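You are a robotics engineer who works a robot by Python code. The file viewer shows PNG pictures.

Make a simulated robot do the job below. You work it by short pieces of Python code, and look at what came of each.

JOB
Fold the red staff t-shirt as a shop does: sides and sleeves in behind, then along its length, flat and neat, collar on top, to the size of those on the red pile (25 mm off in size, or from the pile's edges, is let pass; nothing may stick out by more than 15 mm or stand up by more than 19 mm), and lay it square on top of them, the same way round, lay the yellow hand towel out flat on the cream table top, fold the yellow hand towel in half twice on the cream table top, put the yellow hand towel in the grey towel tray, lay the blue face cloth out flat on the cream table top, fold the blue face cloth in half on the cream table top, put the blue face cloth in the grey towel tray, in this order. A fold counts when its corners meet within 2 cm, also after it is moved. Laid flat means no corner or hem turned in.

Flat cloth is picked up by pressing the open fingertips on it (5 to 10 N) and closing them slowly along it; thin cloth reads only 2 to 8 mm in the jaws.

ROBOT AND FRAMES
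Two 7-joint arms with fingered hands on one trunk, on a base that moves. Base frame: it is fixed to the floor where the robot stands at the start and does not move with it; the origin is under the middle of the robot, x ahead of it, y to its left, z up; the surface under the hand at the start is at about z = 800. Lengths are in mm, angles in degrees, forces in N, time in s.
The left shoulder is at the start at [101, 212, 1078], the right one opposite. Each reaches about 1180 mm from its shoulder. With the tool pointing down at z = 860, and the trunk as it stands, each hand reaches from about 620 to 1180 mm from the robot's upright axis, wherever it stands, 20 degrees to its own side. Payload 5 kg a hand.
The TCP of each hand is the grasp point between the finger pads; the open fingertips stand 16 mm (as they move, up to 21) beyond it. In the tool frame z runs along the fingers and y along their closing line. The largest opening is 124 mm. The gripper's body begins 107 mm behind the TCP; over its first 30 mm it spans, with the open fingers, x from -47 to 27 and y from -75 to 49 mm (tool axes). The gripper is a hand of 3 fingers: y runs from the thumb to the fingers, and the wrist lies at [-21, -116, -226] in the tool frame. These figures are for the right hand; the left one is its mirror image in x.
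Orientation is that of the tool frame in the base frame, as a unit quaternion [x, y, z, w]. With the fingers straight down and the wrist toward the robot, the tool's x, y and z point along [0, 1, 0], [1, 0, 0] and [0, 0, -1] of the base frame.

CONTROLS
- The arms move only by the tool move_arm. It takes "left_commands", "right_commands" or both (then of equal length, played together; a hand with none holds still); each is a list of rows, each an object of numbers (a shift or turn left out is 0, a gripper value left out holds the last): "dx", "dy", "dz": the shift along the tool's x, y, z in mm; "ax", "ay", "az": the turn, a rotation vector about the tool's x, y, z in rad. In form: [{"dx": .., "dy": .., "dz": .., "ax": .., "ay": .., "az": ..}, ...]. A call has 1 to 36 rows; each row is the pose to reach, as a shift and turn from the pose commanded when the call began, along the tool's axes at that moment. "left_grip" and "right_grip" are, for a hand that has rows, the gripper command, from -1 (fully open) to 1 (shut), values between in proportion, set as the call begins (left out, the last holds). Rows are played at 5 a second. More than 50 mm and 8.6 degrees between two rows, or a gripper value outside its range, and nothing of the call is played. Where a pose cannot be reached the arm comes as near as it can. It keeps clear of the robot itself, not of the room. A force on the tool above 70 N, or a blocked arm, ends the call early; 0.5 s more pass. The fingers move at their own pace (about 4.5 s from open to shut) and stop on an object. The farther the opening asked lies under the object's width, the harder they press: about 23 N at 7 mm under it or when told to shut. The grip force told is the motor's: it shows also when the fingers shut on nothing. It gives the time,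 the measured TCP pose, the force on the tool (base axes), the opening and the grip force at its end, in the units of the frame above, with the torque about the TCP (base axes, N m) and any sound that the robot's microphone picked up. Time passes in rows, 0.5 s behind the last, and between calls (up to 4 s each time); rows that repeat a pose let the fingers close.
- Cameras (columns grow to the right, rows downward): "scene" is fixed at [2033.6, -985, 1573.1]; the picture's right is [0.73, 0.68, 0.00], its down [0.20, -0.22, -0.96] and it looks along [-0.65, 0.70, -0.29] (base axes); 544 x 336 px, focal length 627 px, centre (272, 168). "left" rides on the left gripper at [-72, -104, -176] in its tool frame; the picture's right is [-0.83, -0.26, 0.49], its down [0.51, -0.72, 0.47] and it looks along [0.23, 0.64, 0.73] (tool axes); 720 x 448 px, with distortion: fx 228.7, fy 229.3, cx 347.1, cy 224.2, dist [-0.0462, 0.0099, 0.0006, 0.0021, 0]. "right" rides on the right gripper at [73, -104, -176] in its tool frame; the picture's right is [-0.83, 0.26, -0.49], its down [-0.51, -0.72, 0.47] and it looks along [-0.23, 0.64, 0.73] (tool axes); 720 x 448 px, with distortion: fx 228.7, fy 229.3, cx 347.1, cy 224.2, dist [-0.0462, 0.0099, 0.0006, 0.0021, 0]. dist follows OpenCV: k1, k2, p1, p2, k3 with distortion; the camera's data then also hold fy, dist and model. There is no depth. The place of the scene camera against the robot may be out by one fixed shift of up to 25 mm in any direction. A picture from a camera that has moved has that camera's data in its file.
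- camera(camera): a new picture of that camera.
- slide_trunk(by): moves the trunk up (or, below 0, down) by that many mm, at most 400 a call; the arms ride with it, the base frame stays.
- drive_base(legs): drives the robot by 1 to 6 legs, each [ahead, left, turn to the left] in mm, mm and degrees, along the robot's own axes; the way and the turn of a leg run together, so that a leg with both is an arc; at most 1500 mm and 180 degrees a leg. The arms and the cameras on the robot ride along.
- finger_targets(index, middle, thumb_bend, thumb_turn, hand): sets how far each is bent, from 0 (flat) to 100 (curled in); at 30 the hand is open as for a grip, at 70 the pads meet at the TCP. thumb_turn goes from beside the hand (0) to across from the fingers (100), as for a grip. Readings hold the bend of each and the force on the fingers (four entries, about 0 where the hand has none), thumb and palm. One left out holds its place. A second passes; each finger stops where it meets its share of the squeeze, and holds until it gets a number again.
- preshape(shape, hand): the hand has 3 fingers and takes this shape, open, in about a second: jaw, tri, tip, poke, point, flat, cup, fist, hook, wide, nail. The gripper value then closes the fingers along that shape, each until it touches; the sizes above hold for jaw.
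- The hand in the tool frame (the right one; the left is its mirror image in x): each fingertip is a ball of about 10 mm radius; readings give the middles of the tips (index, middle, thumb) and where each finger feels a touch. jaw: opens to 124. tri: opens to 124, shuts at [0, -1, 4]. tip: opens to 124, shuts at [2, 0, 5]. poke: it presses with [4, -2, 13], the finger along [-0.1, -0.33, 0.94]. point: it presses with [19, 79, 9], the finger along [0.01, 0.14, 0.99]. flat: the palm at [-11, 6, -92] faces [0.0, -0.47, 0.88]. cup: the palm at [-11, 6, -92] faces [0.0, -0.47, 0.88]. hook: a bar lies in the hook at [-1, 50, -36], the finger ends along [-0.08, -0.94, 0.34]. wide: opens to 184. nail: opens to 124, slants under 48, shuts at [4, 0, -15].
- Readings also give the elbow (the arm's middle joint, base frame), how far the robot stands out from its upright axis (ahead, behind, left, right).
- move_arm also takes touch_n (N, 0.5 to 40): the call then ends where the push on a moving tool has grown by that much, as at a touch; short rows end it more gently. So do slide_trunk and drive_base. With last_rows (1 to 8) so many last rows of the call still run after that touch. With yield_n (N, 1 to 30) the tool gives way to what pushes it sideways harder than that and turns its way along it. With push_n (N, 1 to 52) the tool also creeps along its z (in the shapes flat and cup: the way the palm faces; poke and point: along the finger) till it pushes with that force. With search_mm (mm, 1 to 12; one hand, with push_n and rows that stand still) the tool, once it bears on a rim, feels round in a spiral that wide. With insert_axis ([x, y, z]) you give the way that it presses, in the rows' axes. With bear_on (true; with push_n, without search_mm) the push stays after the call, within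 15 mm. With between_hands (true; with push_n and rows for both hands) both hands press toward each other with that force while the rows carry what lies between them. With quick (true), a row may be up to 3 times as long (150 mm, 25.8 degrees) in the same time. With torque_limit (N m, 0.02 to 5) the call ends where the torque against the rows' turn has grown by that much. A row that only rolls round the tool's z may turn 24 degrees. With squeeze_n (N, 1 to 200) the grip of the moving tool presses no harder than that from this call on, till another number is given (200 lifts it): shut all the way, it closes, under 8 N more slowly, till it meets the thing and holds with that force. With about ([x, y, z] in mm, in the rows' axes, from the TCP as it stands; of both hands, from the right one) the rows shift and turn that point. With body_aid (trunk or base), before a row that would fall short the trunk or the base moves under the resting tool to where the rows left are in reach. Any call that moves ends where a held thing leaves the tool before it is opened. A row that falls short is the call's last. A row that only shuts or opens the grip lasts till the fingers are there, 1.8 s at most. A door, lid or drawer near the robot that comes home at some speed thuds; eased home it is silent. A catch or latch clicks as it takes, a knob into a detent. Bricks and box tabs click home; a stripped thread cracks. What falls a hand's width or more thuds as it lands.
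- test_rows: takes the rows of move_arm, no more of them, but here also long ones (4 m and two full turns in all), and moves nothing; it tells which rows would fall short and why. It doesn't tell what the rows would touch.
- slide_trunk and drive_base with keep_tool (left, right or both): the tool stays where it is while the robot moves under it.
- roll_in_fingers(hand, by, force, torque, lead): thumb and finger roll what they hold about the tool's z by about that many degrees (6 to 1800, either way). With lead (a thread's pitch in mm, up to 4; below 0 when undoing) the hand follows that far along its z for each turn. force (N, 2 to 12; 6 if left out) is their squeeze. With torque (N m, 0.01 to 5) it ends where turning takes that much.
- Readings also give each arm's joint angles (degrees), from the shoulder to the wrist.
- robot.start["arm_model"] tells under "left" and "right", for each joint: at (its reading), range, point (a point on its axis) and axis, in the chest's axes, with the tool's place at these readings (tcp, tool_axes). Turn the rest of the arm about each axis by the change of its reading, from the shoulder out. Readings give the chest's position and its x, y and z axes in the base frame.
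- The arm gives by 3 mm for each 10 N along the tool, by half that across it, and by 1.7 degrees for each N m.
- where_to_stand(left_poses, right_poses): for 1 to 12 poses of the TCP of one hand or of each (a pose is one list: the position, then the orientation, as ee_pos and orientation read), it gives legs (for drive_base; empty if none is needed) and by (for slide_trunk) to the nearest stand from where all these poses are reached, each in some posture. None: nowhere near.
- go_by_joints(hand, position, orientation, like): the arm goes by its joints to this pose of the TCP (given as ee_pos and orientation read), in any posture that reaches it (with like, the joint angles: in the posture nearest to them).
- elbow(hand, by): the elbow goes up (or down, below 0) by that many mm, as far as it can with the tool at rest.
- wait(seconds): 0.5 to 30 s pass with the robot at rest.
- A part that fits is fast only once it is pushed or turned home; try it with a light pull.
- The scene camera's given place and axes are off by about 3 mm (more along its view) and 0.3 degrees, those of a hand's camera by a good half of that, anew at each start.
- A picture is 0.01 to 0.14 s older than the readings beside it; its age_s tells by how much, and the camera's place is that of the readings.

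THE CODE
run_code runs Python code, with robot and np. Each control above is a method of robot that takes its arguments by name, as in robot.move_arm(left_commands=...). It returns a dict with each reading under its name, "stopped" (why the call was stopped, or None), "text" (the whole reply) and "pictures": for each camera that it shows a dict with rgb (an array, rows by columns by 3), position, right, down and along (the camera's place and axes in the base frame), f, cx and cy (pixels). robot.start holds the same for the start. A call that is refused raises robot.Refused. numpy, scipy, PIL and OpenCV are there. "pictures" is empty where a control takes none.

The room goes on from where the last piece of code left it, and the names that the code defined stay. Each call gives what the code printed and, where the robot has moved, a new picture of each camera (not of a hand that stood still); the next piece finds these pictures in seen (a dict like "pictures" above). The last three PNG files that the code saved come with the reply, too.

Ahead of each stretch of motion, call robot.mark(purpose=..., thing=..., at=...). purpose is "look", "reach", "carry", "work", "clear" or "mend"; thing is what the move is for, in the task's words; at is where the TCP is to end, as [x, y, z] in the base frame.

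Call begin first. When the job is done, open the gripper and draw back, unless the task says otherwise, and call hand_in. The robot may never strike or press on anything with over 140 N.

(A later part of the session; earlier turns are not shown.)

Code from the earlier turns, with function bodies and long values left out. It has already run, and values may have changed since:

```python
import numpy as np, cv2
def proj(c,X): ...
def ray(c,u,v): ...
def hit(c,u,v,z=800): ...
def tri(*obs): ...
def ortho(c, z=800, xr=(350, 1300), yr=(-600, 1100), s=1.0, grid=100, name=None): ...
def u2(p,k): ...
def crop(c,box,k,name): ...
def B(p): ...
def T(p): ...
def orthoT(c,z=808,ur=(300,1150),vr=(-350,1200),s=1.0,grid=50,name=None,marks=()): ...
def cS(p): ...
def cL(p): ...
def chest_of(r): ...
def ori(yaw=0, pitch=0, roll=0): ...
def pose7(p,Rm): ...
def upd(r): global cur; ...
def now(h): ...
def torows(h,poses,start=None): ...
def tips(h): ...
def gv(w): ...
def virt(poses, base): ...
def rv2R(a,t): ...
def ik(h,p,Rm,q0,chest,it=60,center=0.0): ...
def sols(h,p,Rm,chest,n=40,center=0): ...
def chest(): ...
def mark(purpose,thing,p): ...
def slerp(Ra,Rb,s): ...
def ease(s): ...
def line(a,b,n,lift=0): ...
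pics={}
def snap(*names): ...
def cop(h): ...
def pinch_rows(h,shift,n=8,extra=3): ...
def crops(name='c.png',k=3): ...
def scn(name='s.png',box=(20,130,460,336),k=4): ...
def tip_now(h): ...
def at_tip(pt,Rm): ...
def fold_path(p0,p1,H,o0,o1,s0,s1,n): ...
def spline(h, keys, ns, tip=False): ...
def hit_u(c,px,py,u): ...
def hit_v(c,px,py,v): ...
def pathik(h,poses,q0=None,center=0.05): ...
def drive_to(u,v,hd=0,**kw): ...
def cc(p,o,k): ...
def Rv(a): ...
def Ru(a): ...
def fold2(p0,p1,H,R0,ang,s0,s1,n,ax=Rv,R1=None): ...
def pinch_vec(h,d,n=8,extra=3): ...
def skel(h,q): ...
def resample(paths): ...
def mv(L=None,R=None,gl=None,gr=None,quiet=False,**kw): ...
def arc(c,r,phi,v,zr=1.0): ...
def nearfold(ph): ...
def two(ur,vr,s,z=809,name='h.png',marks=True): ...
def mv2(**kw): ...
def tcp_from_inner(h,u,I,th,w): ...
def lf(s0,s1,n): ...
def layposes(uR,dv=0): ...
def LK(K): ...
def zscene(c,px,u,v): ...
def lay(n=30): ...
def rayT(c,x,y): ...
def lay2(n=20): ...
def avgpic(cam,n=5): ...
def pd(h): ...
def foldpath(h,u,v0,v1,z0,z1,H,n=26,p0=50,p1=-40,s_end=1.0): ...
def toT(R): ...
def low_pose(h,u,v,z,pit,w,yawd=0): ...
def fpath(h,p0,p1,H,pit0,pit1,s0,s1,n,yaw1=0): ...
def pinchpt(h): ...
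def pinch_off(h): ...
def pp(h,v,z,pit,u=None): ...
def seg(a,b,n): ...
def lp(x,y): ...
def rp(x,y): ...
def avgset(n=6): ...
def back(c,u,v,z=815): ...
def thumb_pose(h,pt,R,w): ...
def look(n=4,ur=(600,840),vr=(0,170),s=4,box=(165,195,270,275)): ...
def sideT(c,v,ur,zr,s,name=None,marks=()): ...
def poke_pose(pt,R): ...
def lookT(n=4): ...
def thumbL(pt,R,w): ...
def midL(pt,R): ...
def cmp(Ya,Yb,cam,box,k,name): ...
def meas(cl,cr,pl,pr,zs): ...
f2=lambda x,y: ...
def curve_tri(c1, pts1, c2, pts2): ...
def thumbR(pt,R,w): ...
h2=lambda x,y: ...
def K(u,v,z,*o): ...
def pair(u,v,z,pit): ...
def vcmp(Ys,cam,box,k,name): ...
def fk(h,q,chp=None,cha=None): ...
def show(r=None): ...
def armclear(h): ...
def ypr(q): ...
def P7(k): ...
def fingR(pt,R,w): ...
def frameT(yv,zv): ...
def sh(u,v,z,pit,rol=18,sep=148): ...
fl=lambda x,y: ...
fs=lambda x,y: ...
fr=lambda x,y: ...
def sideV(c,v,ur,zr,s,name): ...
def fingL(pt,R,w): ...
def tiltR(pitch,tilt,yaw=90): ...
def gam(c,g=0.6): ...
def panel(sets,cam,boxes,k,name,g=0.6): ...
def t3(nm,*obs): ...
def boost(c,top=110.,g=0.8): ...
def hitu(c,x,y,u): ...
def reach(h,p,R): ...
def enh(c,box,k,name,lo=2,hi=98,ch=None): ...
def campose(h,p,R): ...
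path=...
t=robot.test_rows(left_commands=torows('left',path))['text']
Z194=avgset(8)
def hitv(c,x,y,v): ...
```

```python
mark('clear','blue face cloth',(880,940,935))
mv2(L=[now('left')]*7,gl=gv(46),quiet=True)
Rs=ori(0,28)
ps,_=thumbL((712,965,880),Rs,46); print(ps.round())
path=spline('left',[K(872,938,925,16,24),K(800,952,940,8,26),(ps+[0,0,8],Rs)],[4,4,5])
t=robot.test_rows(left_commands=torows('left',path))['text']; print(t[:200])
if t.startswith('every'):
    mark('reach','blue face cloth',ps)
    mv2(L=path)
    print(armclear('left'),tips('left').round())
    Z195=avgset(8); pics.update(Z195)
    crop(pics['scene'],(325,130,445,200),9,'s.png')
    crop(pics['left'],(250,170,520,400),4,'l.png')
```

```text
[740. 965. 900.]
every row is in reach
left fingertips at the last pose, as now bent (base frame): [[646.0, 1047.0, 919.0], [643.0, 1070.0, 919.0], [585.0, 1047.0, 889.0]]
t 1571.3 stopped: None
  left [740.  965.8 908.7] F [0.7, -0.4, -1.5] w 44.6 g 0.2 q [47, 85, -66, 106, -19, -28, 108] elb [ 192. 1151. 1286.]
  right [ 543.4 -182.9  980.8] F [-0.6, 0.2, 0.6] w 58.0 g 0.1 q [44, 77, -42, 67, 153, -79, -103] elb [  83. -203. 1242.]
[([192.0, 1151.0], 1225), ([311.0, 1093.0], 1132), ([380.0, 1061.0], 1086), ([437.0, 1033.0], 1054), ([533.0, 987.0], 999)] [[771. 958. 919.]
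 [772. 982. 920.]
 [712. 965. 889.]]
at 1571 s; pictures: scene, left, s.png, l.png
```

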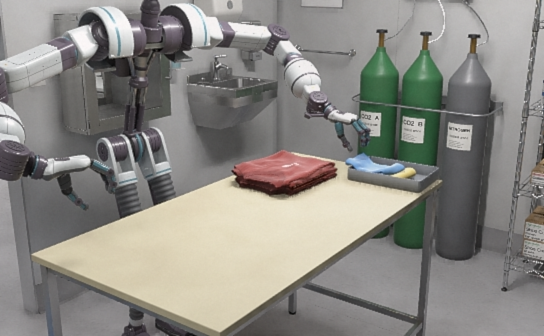

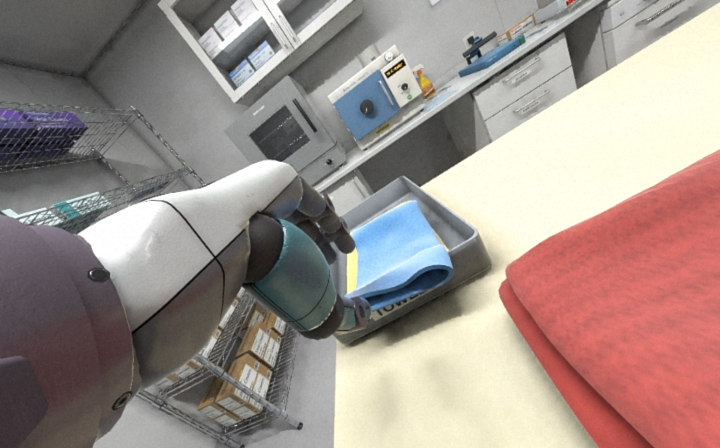

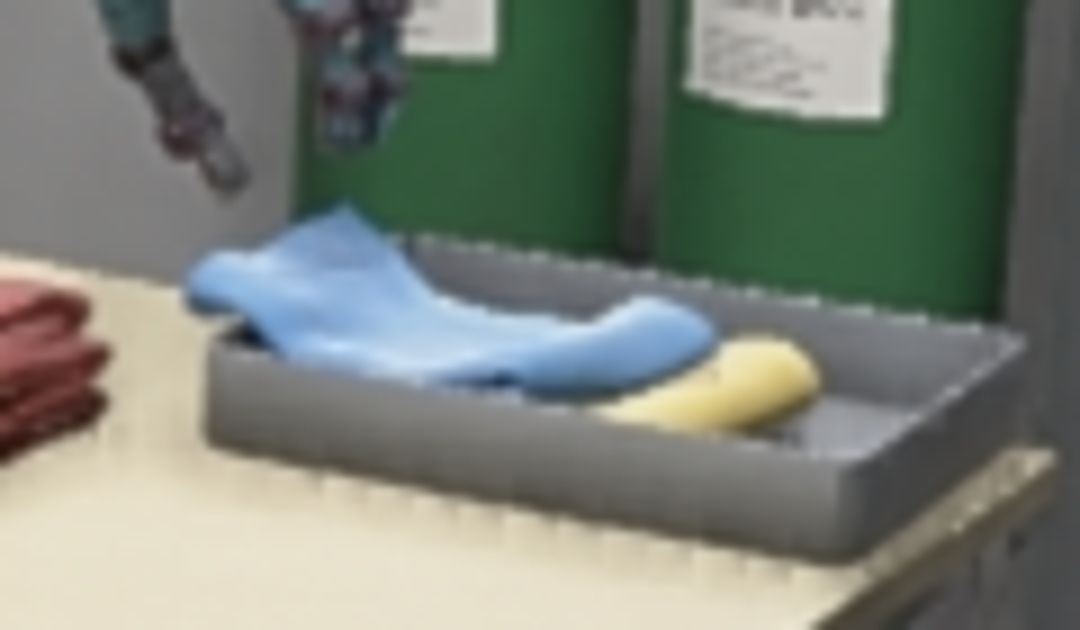

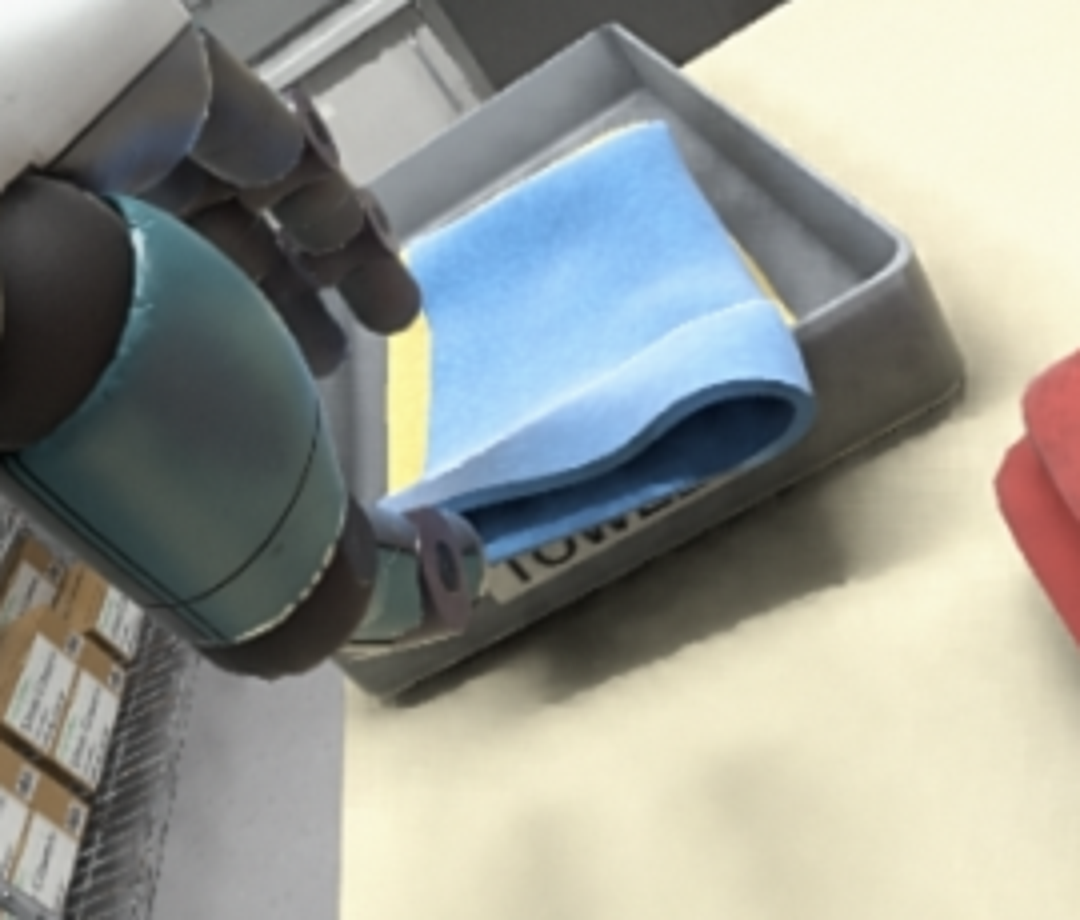

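```python
for u_ in(738,745,752):
    print(u_,[np.round(hitu(pics['left'],x,y_,u_)).tolist() for x,y_ in[(373,310),(400,299),(425,290),(367.5,295),(405,281),(452,272)]])
t3('foldend',(pics['left'],452,270),(pics['scene'],345.6,162.5))
t3('top hem',(pics['left'],344,296),(pics['scene'],363.3,152.8))
crop(pics['left'],(330,250,470,330),8,'l.png')
```

```text
738 [[738.0, 970.0, 856.0], [738.0, 940.0, 854.0], [738.0, 915.0, 850.0], [738.0, 964.0, 876.0], [738.0, 926.0, 870.0], [738.0, 884.0, 854.0]]
745 [[745.0, 972.0, 850.0], [745.0, 942.0, 847.0], [745.0, 916.0, 843.0], [745.0, 966.0, 870.0], [745.0, 927.0, 864.0], [745.0, 884.0, 848.0]]
752 [[752.0, 976.0, 843.0], [752.0, 944.0, 840.0], [752.0, 916.0, 836.0], [752.0, 969.0, 865.0], [752.0, 928.0, 858.0], [752.0, 884.0, 841.0]]
foldend [733. 883. 859.] [2. 2.]
top hem [753. 991. 877.] [0.5 0.5]
at 1571 s; pictures: l.png
```

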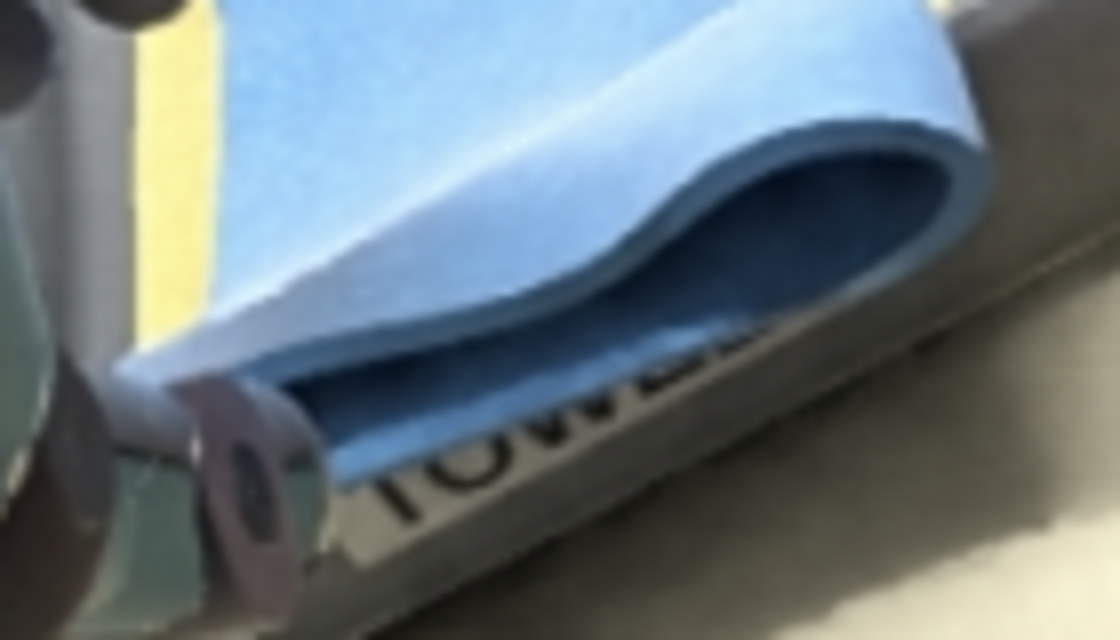

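```python
Rs=ori(2,30); w=62
path=spline('left',[thumbL((714,955,858),Rs,w),thumbL((724,953,834),Rs,w),thumbL((749,953,833),Rs,w)],[4,3,4])
t=robot.test_rows(left_commands=torows('left',path))['text']; print(t[:200])
if t.startswith('every'):
    mark('reach','blue face cloth',path[-1][0])
    r=mv(L=path,gl=gv(w),touch_n=3)
    print(armclear('left'),tips('left').round())
    Z196=avgset(8); pics.update(Z196)
    crop(pics['scene'],(325,130,445,200),9,'s.png')
    crop(pics['left'],(280,190,520,380),5,'l.png')
```

```text
every row is in reach
left fingertips at the last pose, as now bent (base frame): [[690.0, 1042.0, 870.0], [686.0, 1066.0, 870.0], [631.0, 1041.0, 837.0]]
t 1575.1 stopped: None
  left [784.  954.2 858.6] F [1.0, -0.3, -1.2] w 60.0 g 0.1 q [49, 76, -68, 98, -26, -30, 112] elb [ 229. 1130. 1229.]
  right [ 543.6 -183.   980.6] F [-0.3, 0.1, 0.5] w 58.0 g 0.2 q [44, 77, -42, 67, 153, -79, -103] elb [  83. -203. 1242.]
[([230.0, 1130.0], 1169), ([349.0, 1074.0], 1075), ([417.0, 1041.0], 1028), ([475.0, 1014.0], 996), ([570.0, 969.0], 940)] [[822. 948. 875.]
 [821. 971. 875.]
 [750. 952. 833.]]
at 1575 s; pictures: scene, left, s.png, l.png
```

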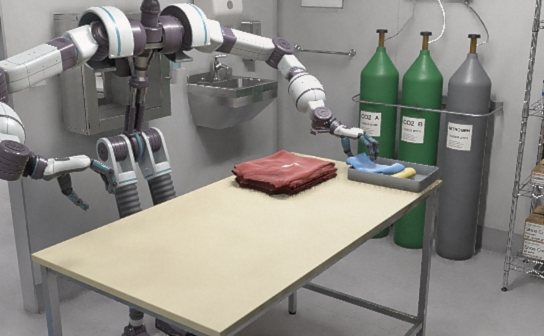

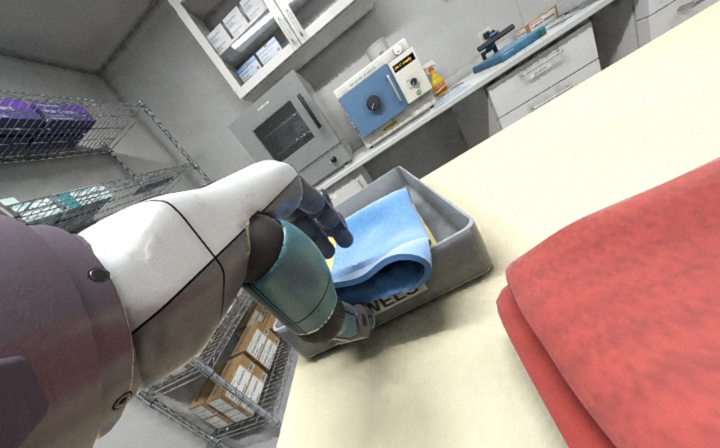

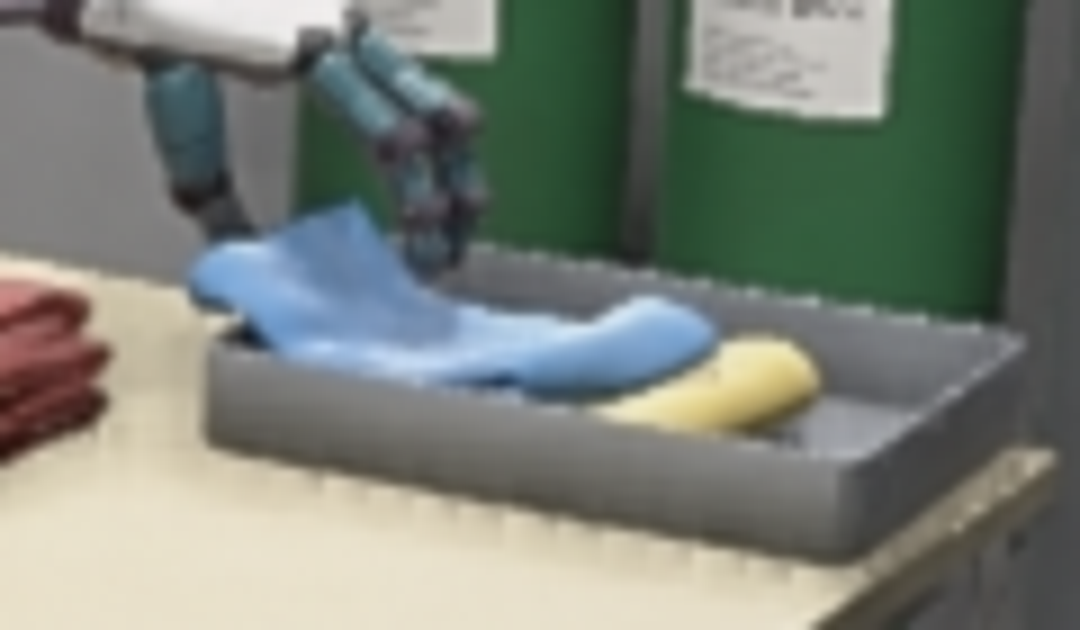

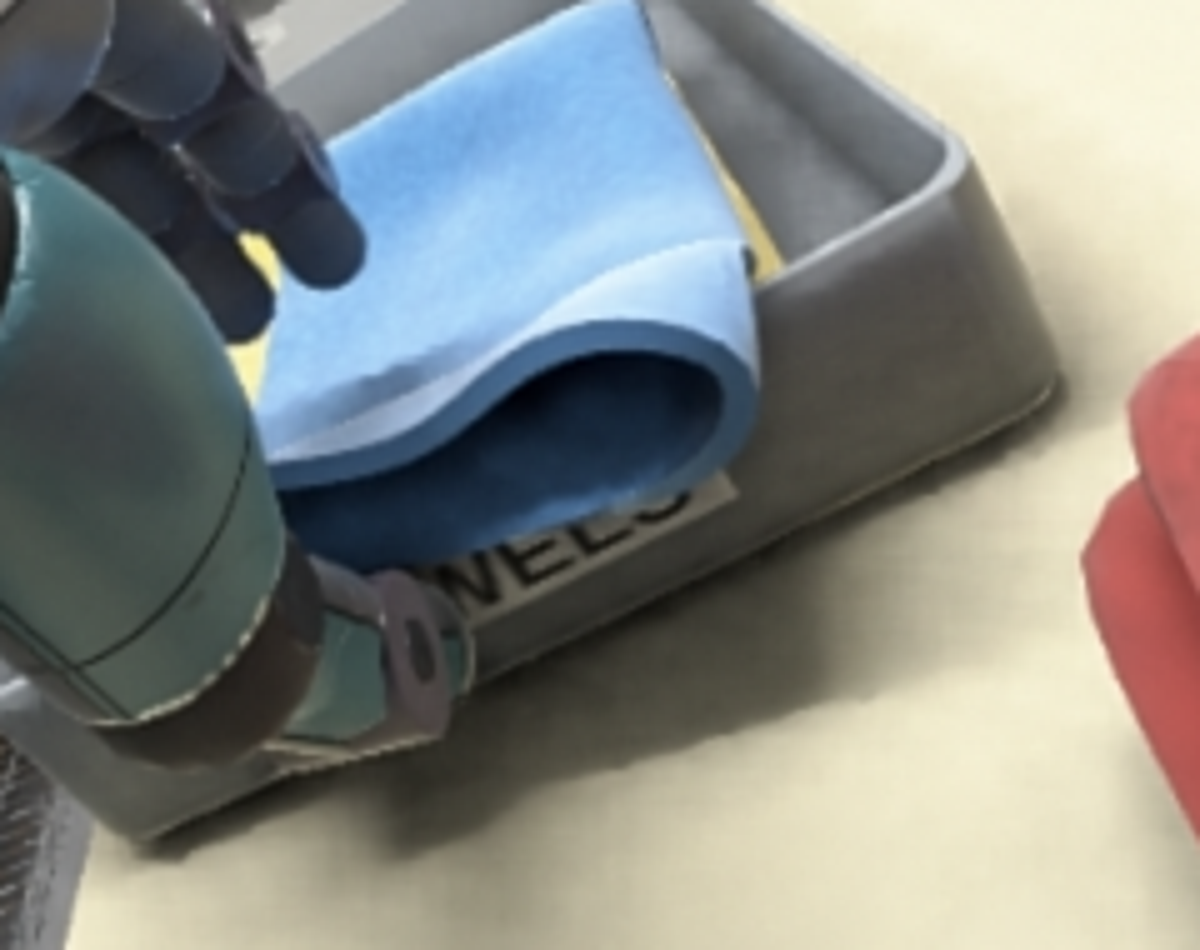

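```python
Rs=ori(-10,46); w=52
path=spline('left',[thumbL((743,953,828),ori(-4,38),56),thumbL((750,953,830),Rs,w)],[4,4])
t=robot.test_rows(left_commands=torows('left',path+[thumbL((752,953,856),Rs,w),thumbL((762,953,870),Rs,10)]))['text']; print(t[:300])
c=campose('left',*path[-1]); print('cam',T(c['position']).round(), 'wrist',(path[-1][0]+toT(Rs)@np.array([21,-116,-226])).round())
if t.startswith('every'):
    r=mv(L=path,gl=gv(w),touch_n=3)
    print(armclear('left'),tips('left').round())
    Z197=avgset(8); pics.update(Z197)
    crop(pics['scene'],(290,110,445,200),7,'s.png')
    crop(pics['left'],(280,190,520,380),5,'l.png')
```

```text
every row is in reach
left fingertips at the last pose, as now bent (base frame): [[675.0, 1031.0, 909.0], [676.0, 1055.0, 909.0], [618.0, 1041.0, 851.0]]
cam [563. 912. 908.] wrist [ 536. 1012.  934.]
t 1577.3 stopped: None
  left [771.8 949.4 859.3] F [1.3, -0.4, -1.7] w 51.5 g 0.1 q [37, 75, -61, 93, -79, -33, 156] elb [ 209. 1130. 1207.]
  right [ 543.6 -183.   980.6] F [-0.5, 0.3, 0.8] w 58.0 g 0.1 q [44, 77, -42, 67, 153, -79, -103] elb [  83. -203. 1242.]
[([209.0, 1130.0], 1147), ([324.0, 1089.0], 1039), ([389.0, 1065.0], 985), ([445.0, 1045.0], 945), ([537.0, 1011.0], 878)] [[798. 936. 881.]
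 [803. 961. 882.]
 [749. 954. 830.]]
at 1577 s; pictures: scene, left, s.png, l.png
```

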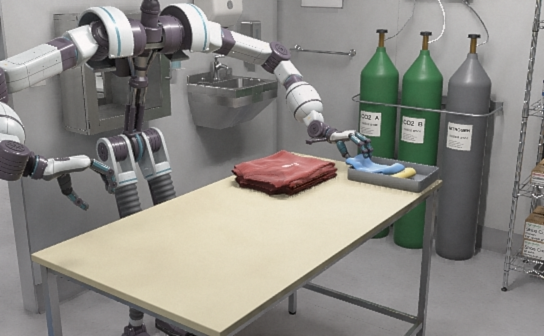

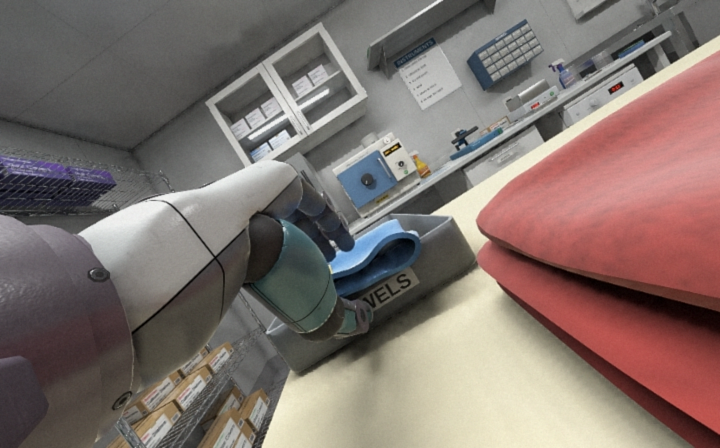

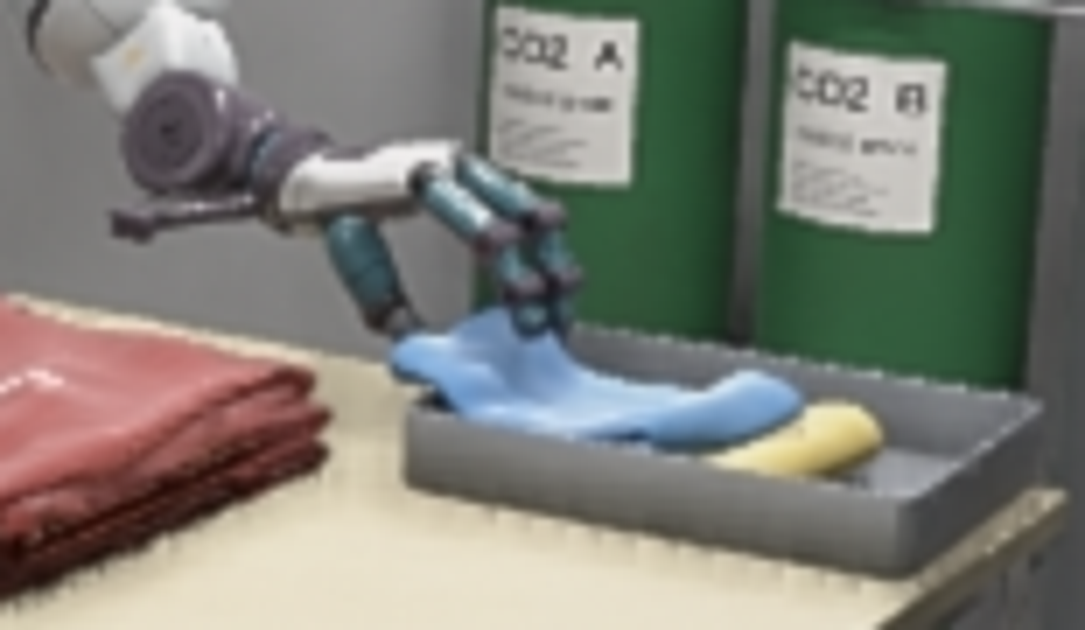

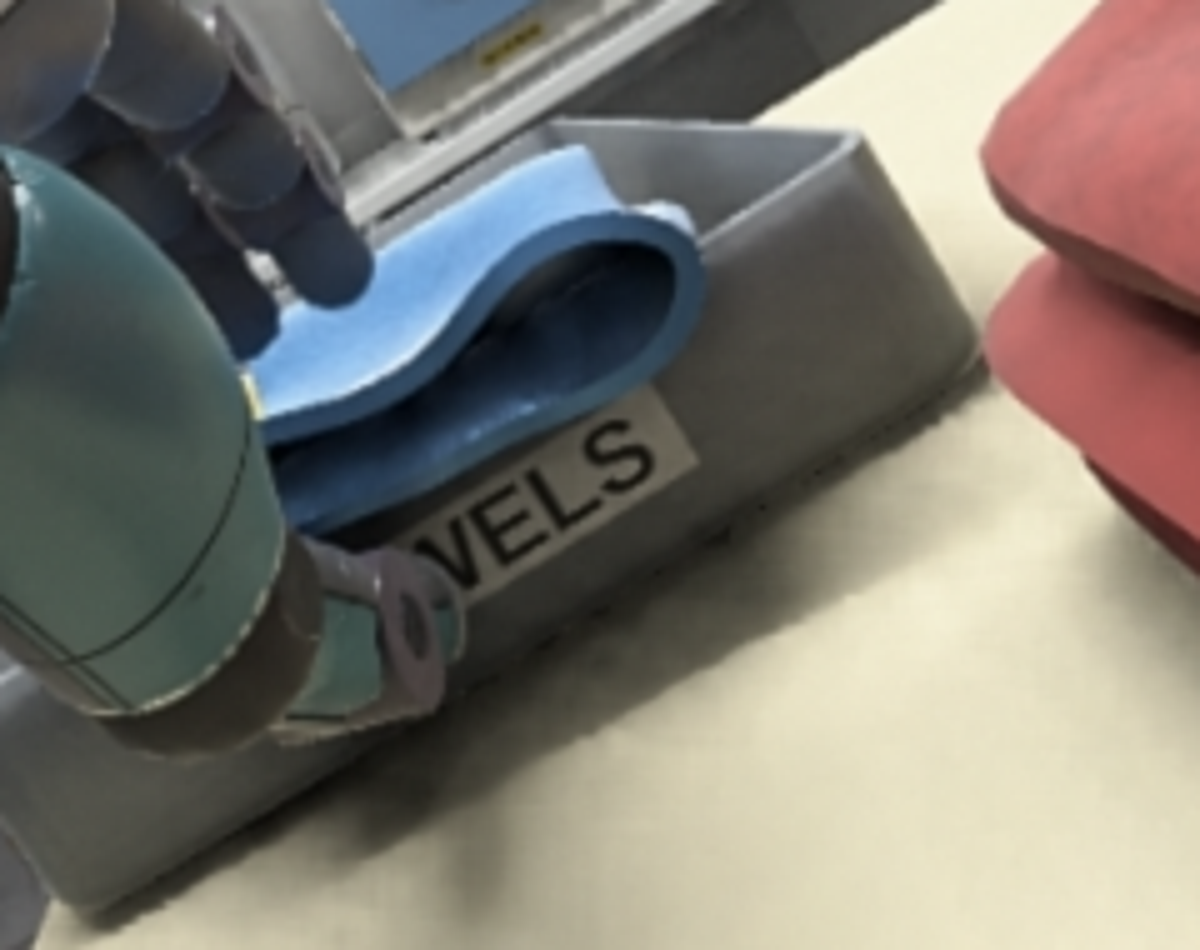

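```python
path=spline('left',[thumbL((752,953,843),Rs,w),thumbL((752,953,862),Rs,w)],[3,4])
r=mv(L=path,touch_n=2.5)
print(tips('left').round())
Z198=avgset(8); pics.update(Z198)
crop(pics['scene'],(325,130,445,200),9,'s.png')
crop(pics['left'],(300,220,460,350),7,'l.png')
```

```text
t 1579.2 stopped: None
  left [773.9 949.9 892.4] F [1.1, -0.3, -1.6] w 51.5 g 0.0 q [37, 78, -60, 96, -77, -32, 155] elb [ 203. 1137. 1228.]
  right [ 543.5 -183.   980.6] F [-0.5, 0.2, 0.8] w 58.0 g 0.1 q [44, 77, -42, 67, 153, -79, -103] elb [  83. -203. 1242.]
[[800. 937. 914.]
 [805. 961. 915.]
 [751. 954. 863.]]
at 1579 s; pictures: scene, left, s.png, l.png
```

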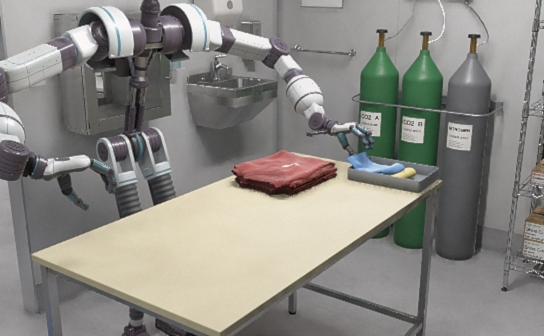

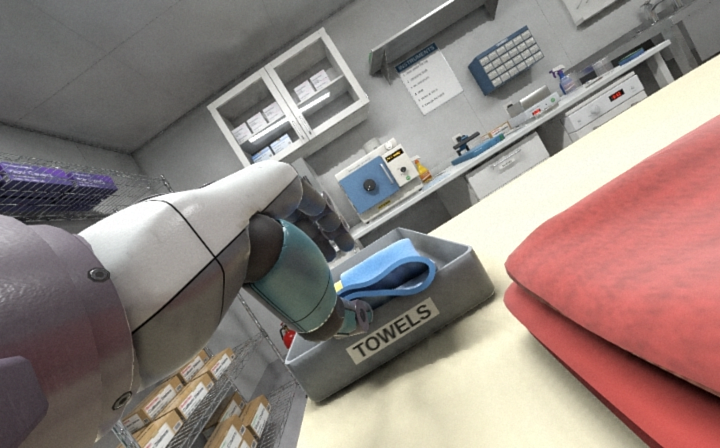

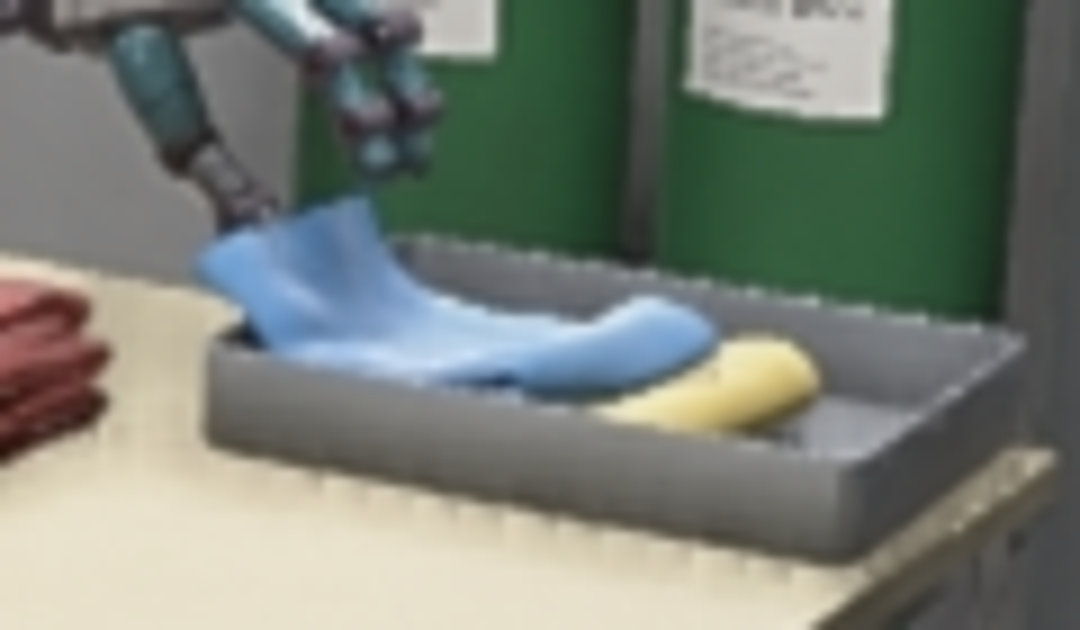

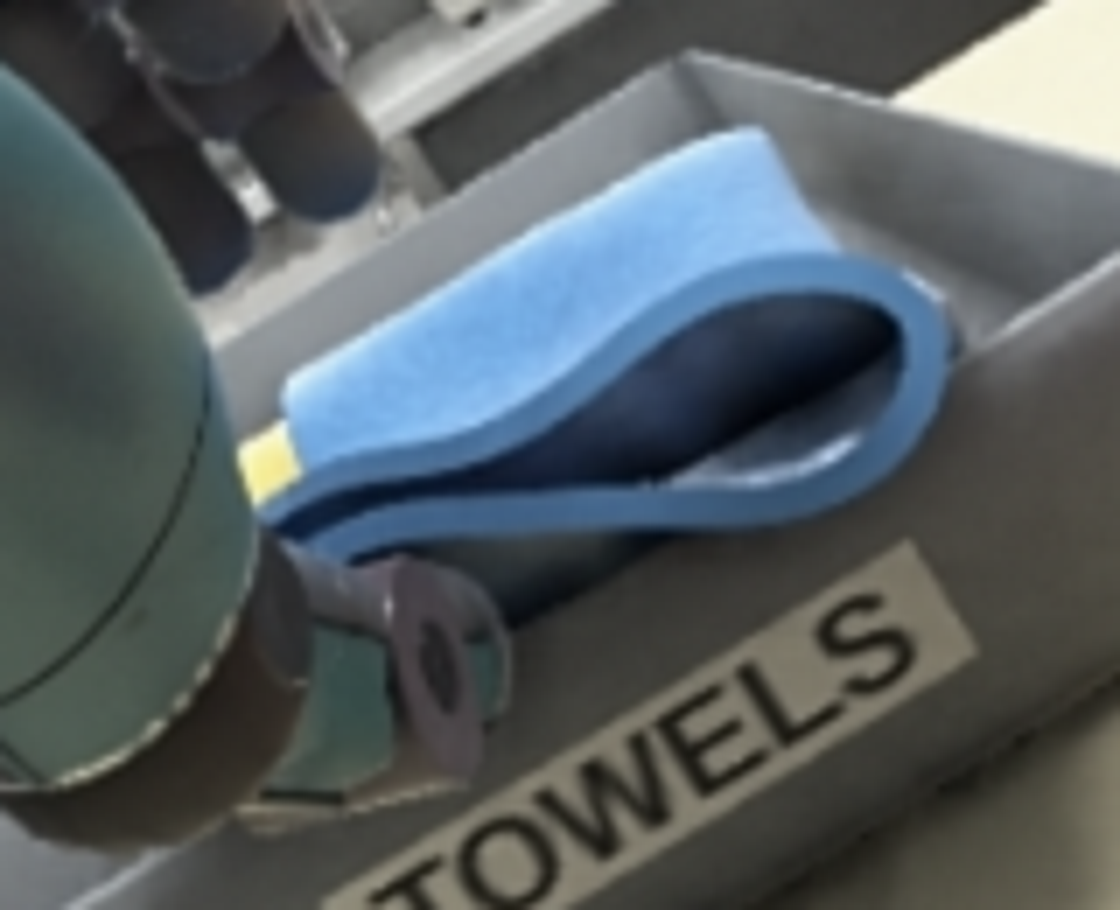

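```python
Rs=ori(-6,41)
path=spline('left',[thumbL((760,953,866),ori(-8,44),40),thumbL((768,953,867),Rs,26)],[3,3])
r=mv(L=path+[path[-1]],gl=gv(26),touch_n=2.5)
print(tips('left').round())
Z199=avgset(8); pics.update(Z199)
crop(pics['scene'],(325,130,445,200),9,'s.png')
crop(pics['left'],(300,220,460,350),7,'l.png')
```

```text
t 1581.0 stopped: None
  left [783.8 950.8 885.4] F [1.1, -0.6, -1.3] w 24.9 g 0.0 q [42, 77, -62, 97, -60, -29, 141] elb [ 212. 1136. 1228.]
  right [ 543.5 -183.   980.7] F [-0.3, 0.1, 0.7] w 58.0 g 0.1 q [44, 77, -42, 67, 153, -78, -103] elb [  83. -203. 1242.]
[[803. 940. 896.]
 [805. 964. 896.]
 [769. 952. 868.]]
at 1581 s; pictures: scene, left, s.png, l.png
```

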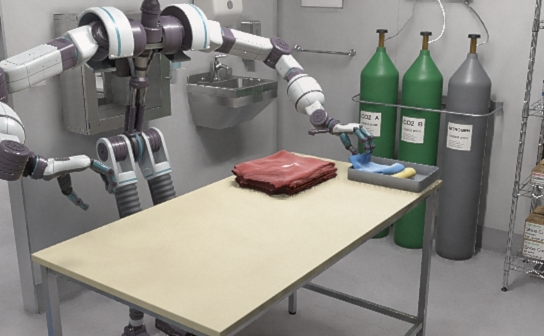

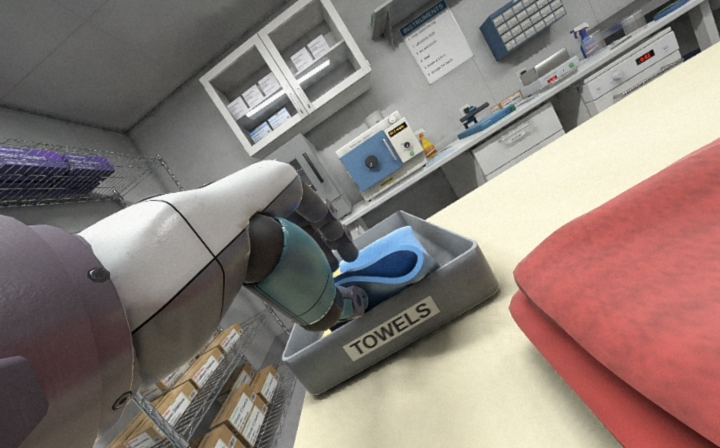

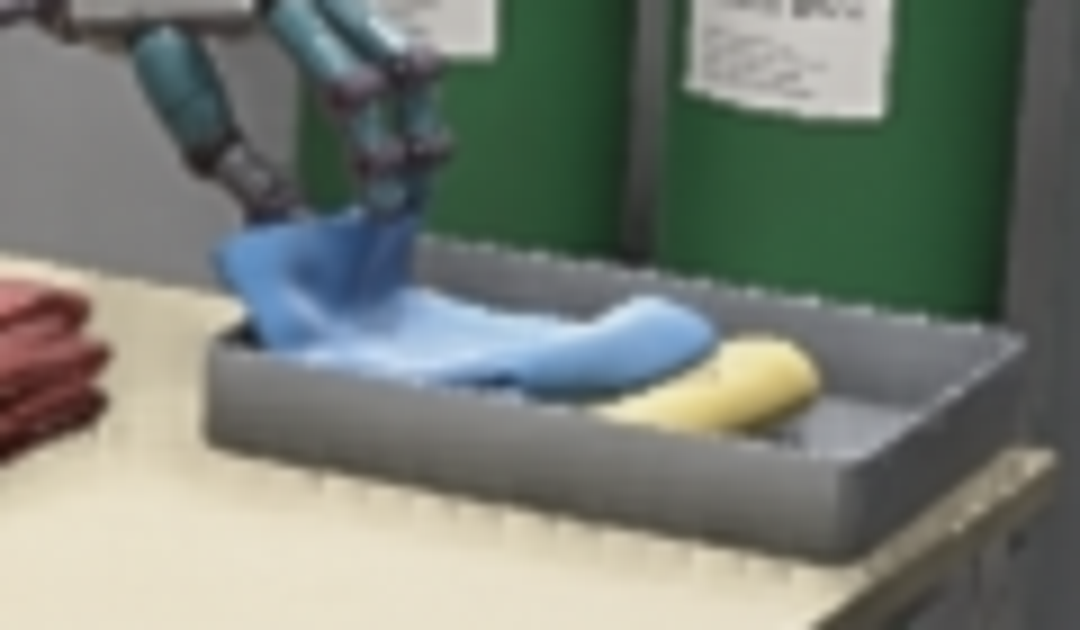

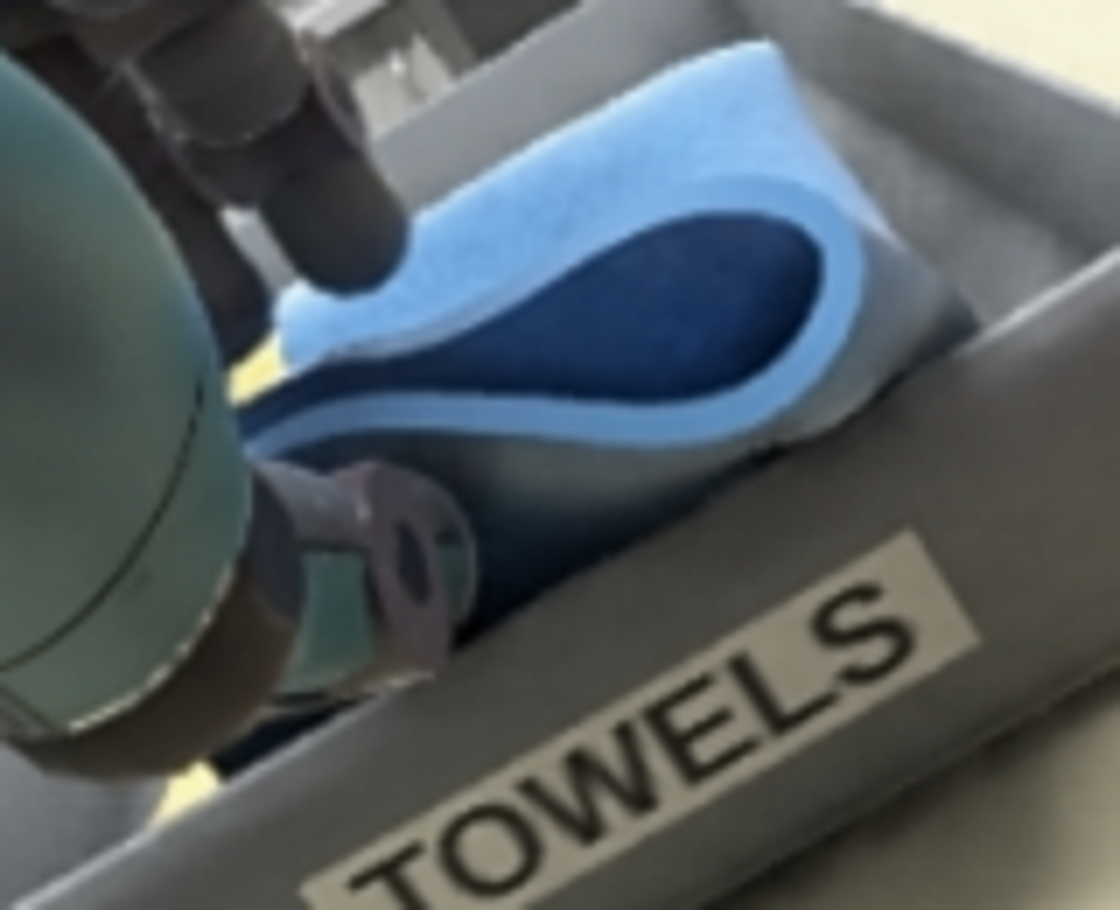

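```python
Rs=ori(-3,22)
path=spline('left',[thumbL((771,953,864),Rs,26)],[6])
r=mv2(L=path,touch_n=2.5,quiet=True)
print(tips('left').round())
Z200=avgset(6); pics.update(Z200)
crop(pics['left'],(300,220,460,350),7,'l0.png')
crop(pics['scene'],(325,130,445,200),9,'s.png')
```

```text
[[814. 942. 882.]
 [814. 966. 882.]
 [770. 953. 866.]]
at 1583 s; pictures: scene, left, l0.png, s.png
```

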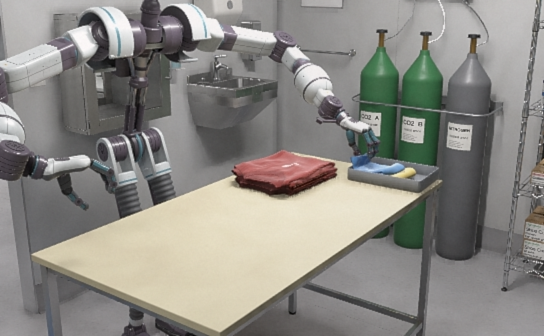

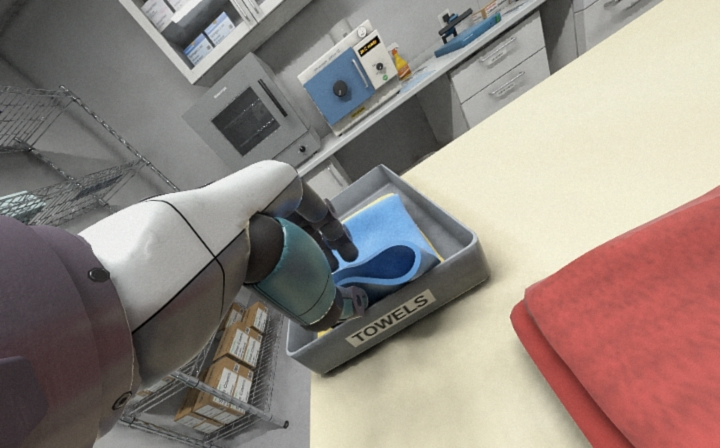

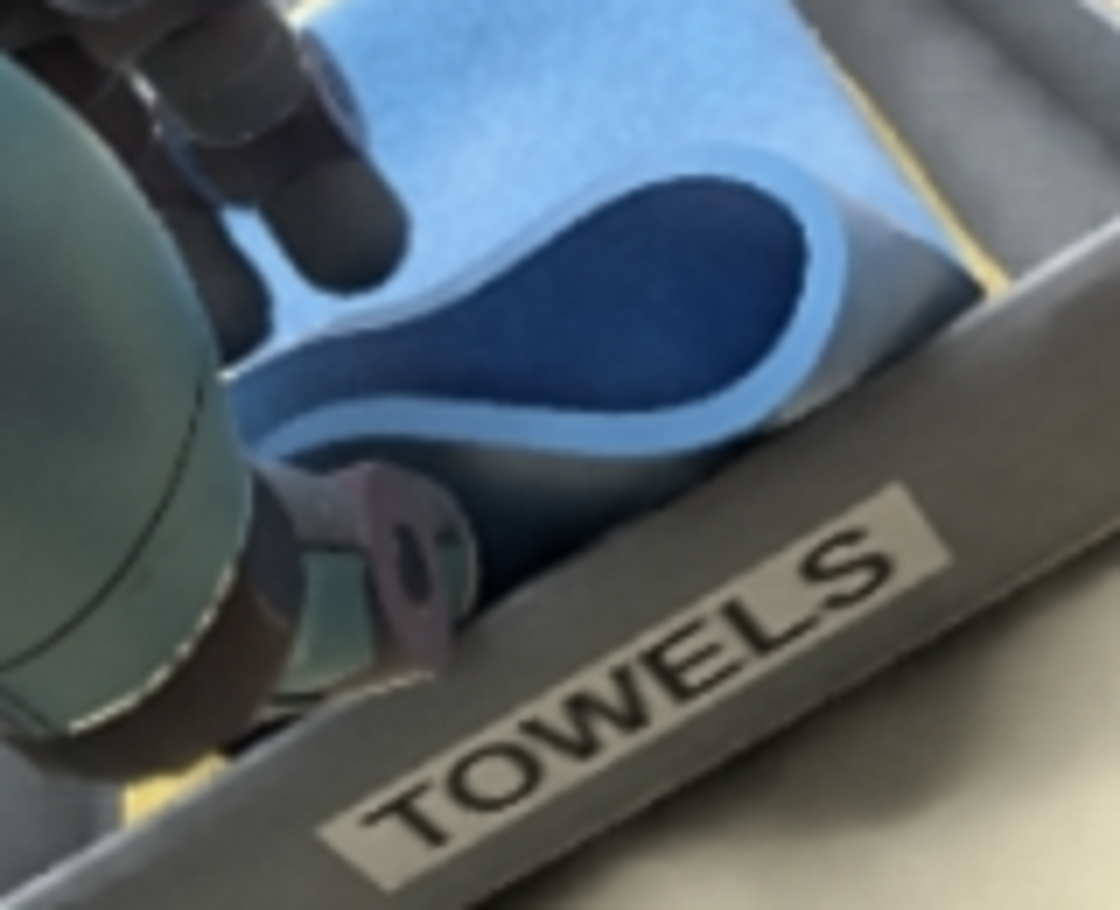

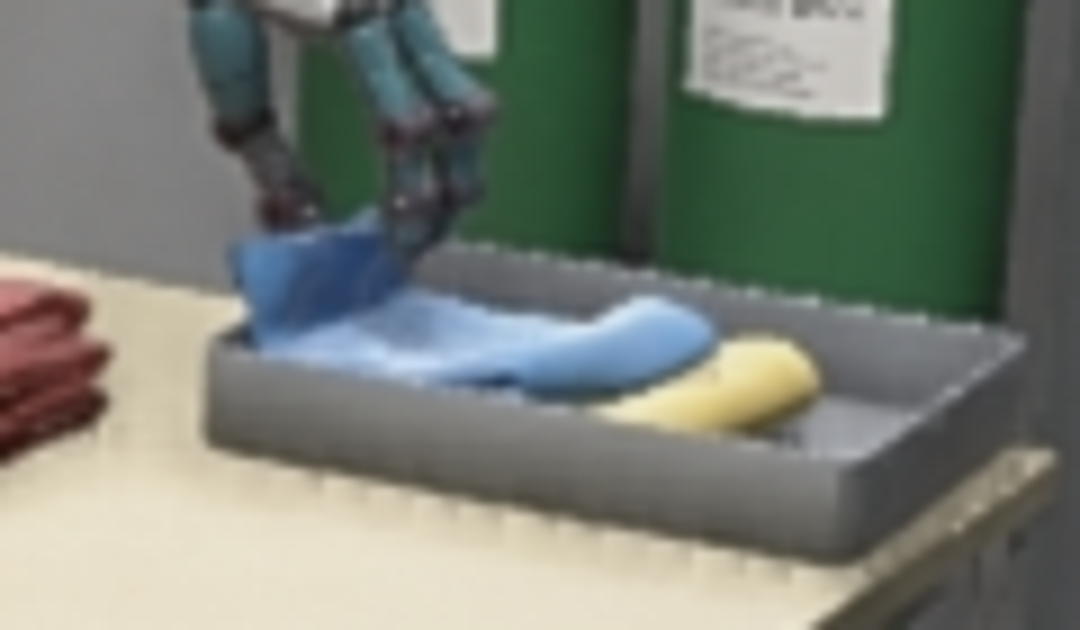

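```python
Rs=ori(-2,10)
r=mv2(L=spline('left',[thumbL((773,953,862),Rs,26)],[4]),touch_n=2.5,quiet=True)
print(tips('left').round())
path=spline('left',[thumbL((774,953,862),Rs,4)],[4]); 
mv2(L=path+[path[-1]]*4,gl=1)
print(pd('left'),tips('left').round())
Z201=avgset(6); pics.update(Z201)
crop(pics['left'],(300,220,460,350),7,'l0.png')
crop(pics['scene'],(325,130,445,200),9,'s.png')
```

```text
[[820. 942. 869.]
 [819. 966. 869.]
 [774. 952. 862.]]
t 1586.4 stopped: None
  left [785.7 952.8 868.8] F [0.7, -0.4, -0.8] w 0.0 g 14.1 q [77, 76, -90, 95, 36, -27, 59] elb [ 267. 1125. 1273.]
  right [ 543.6 -182.9  980.4] F [-0.3, 0.1, 0.9] w 58.0 g 0.1 q [44, 77, -42, 67, 153, -78, -103] elb [  83. -203. 1241.]
[22.6 23.4] [[793. 943. 863.]
 [791. 968. 866.]
 [773. 954. 862.]]
at 1586 s; pictures: scene, left, l0.png, s.png
```

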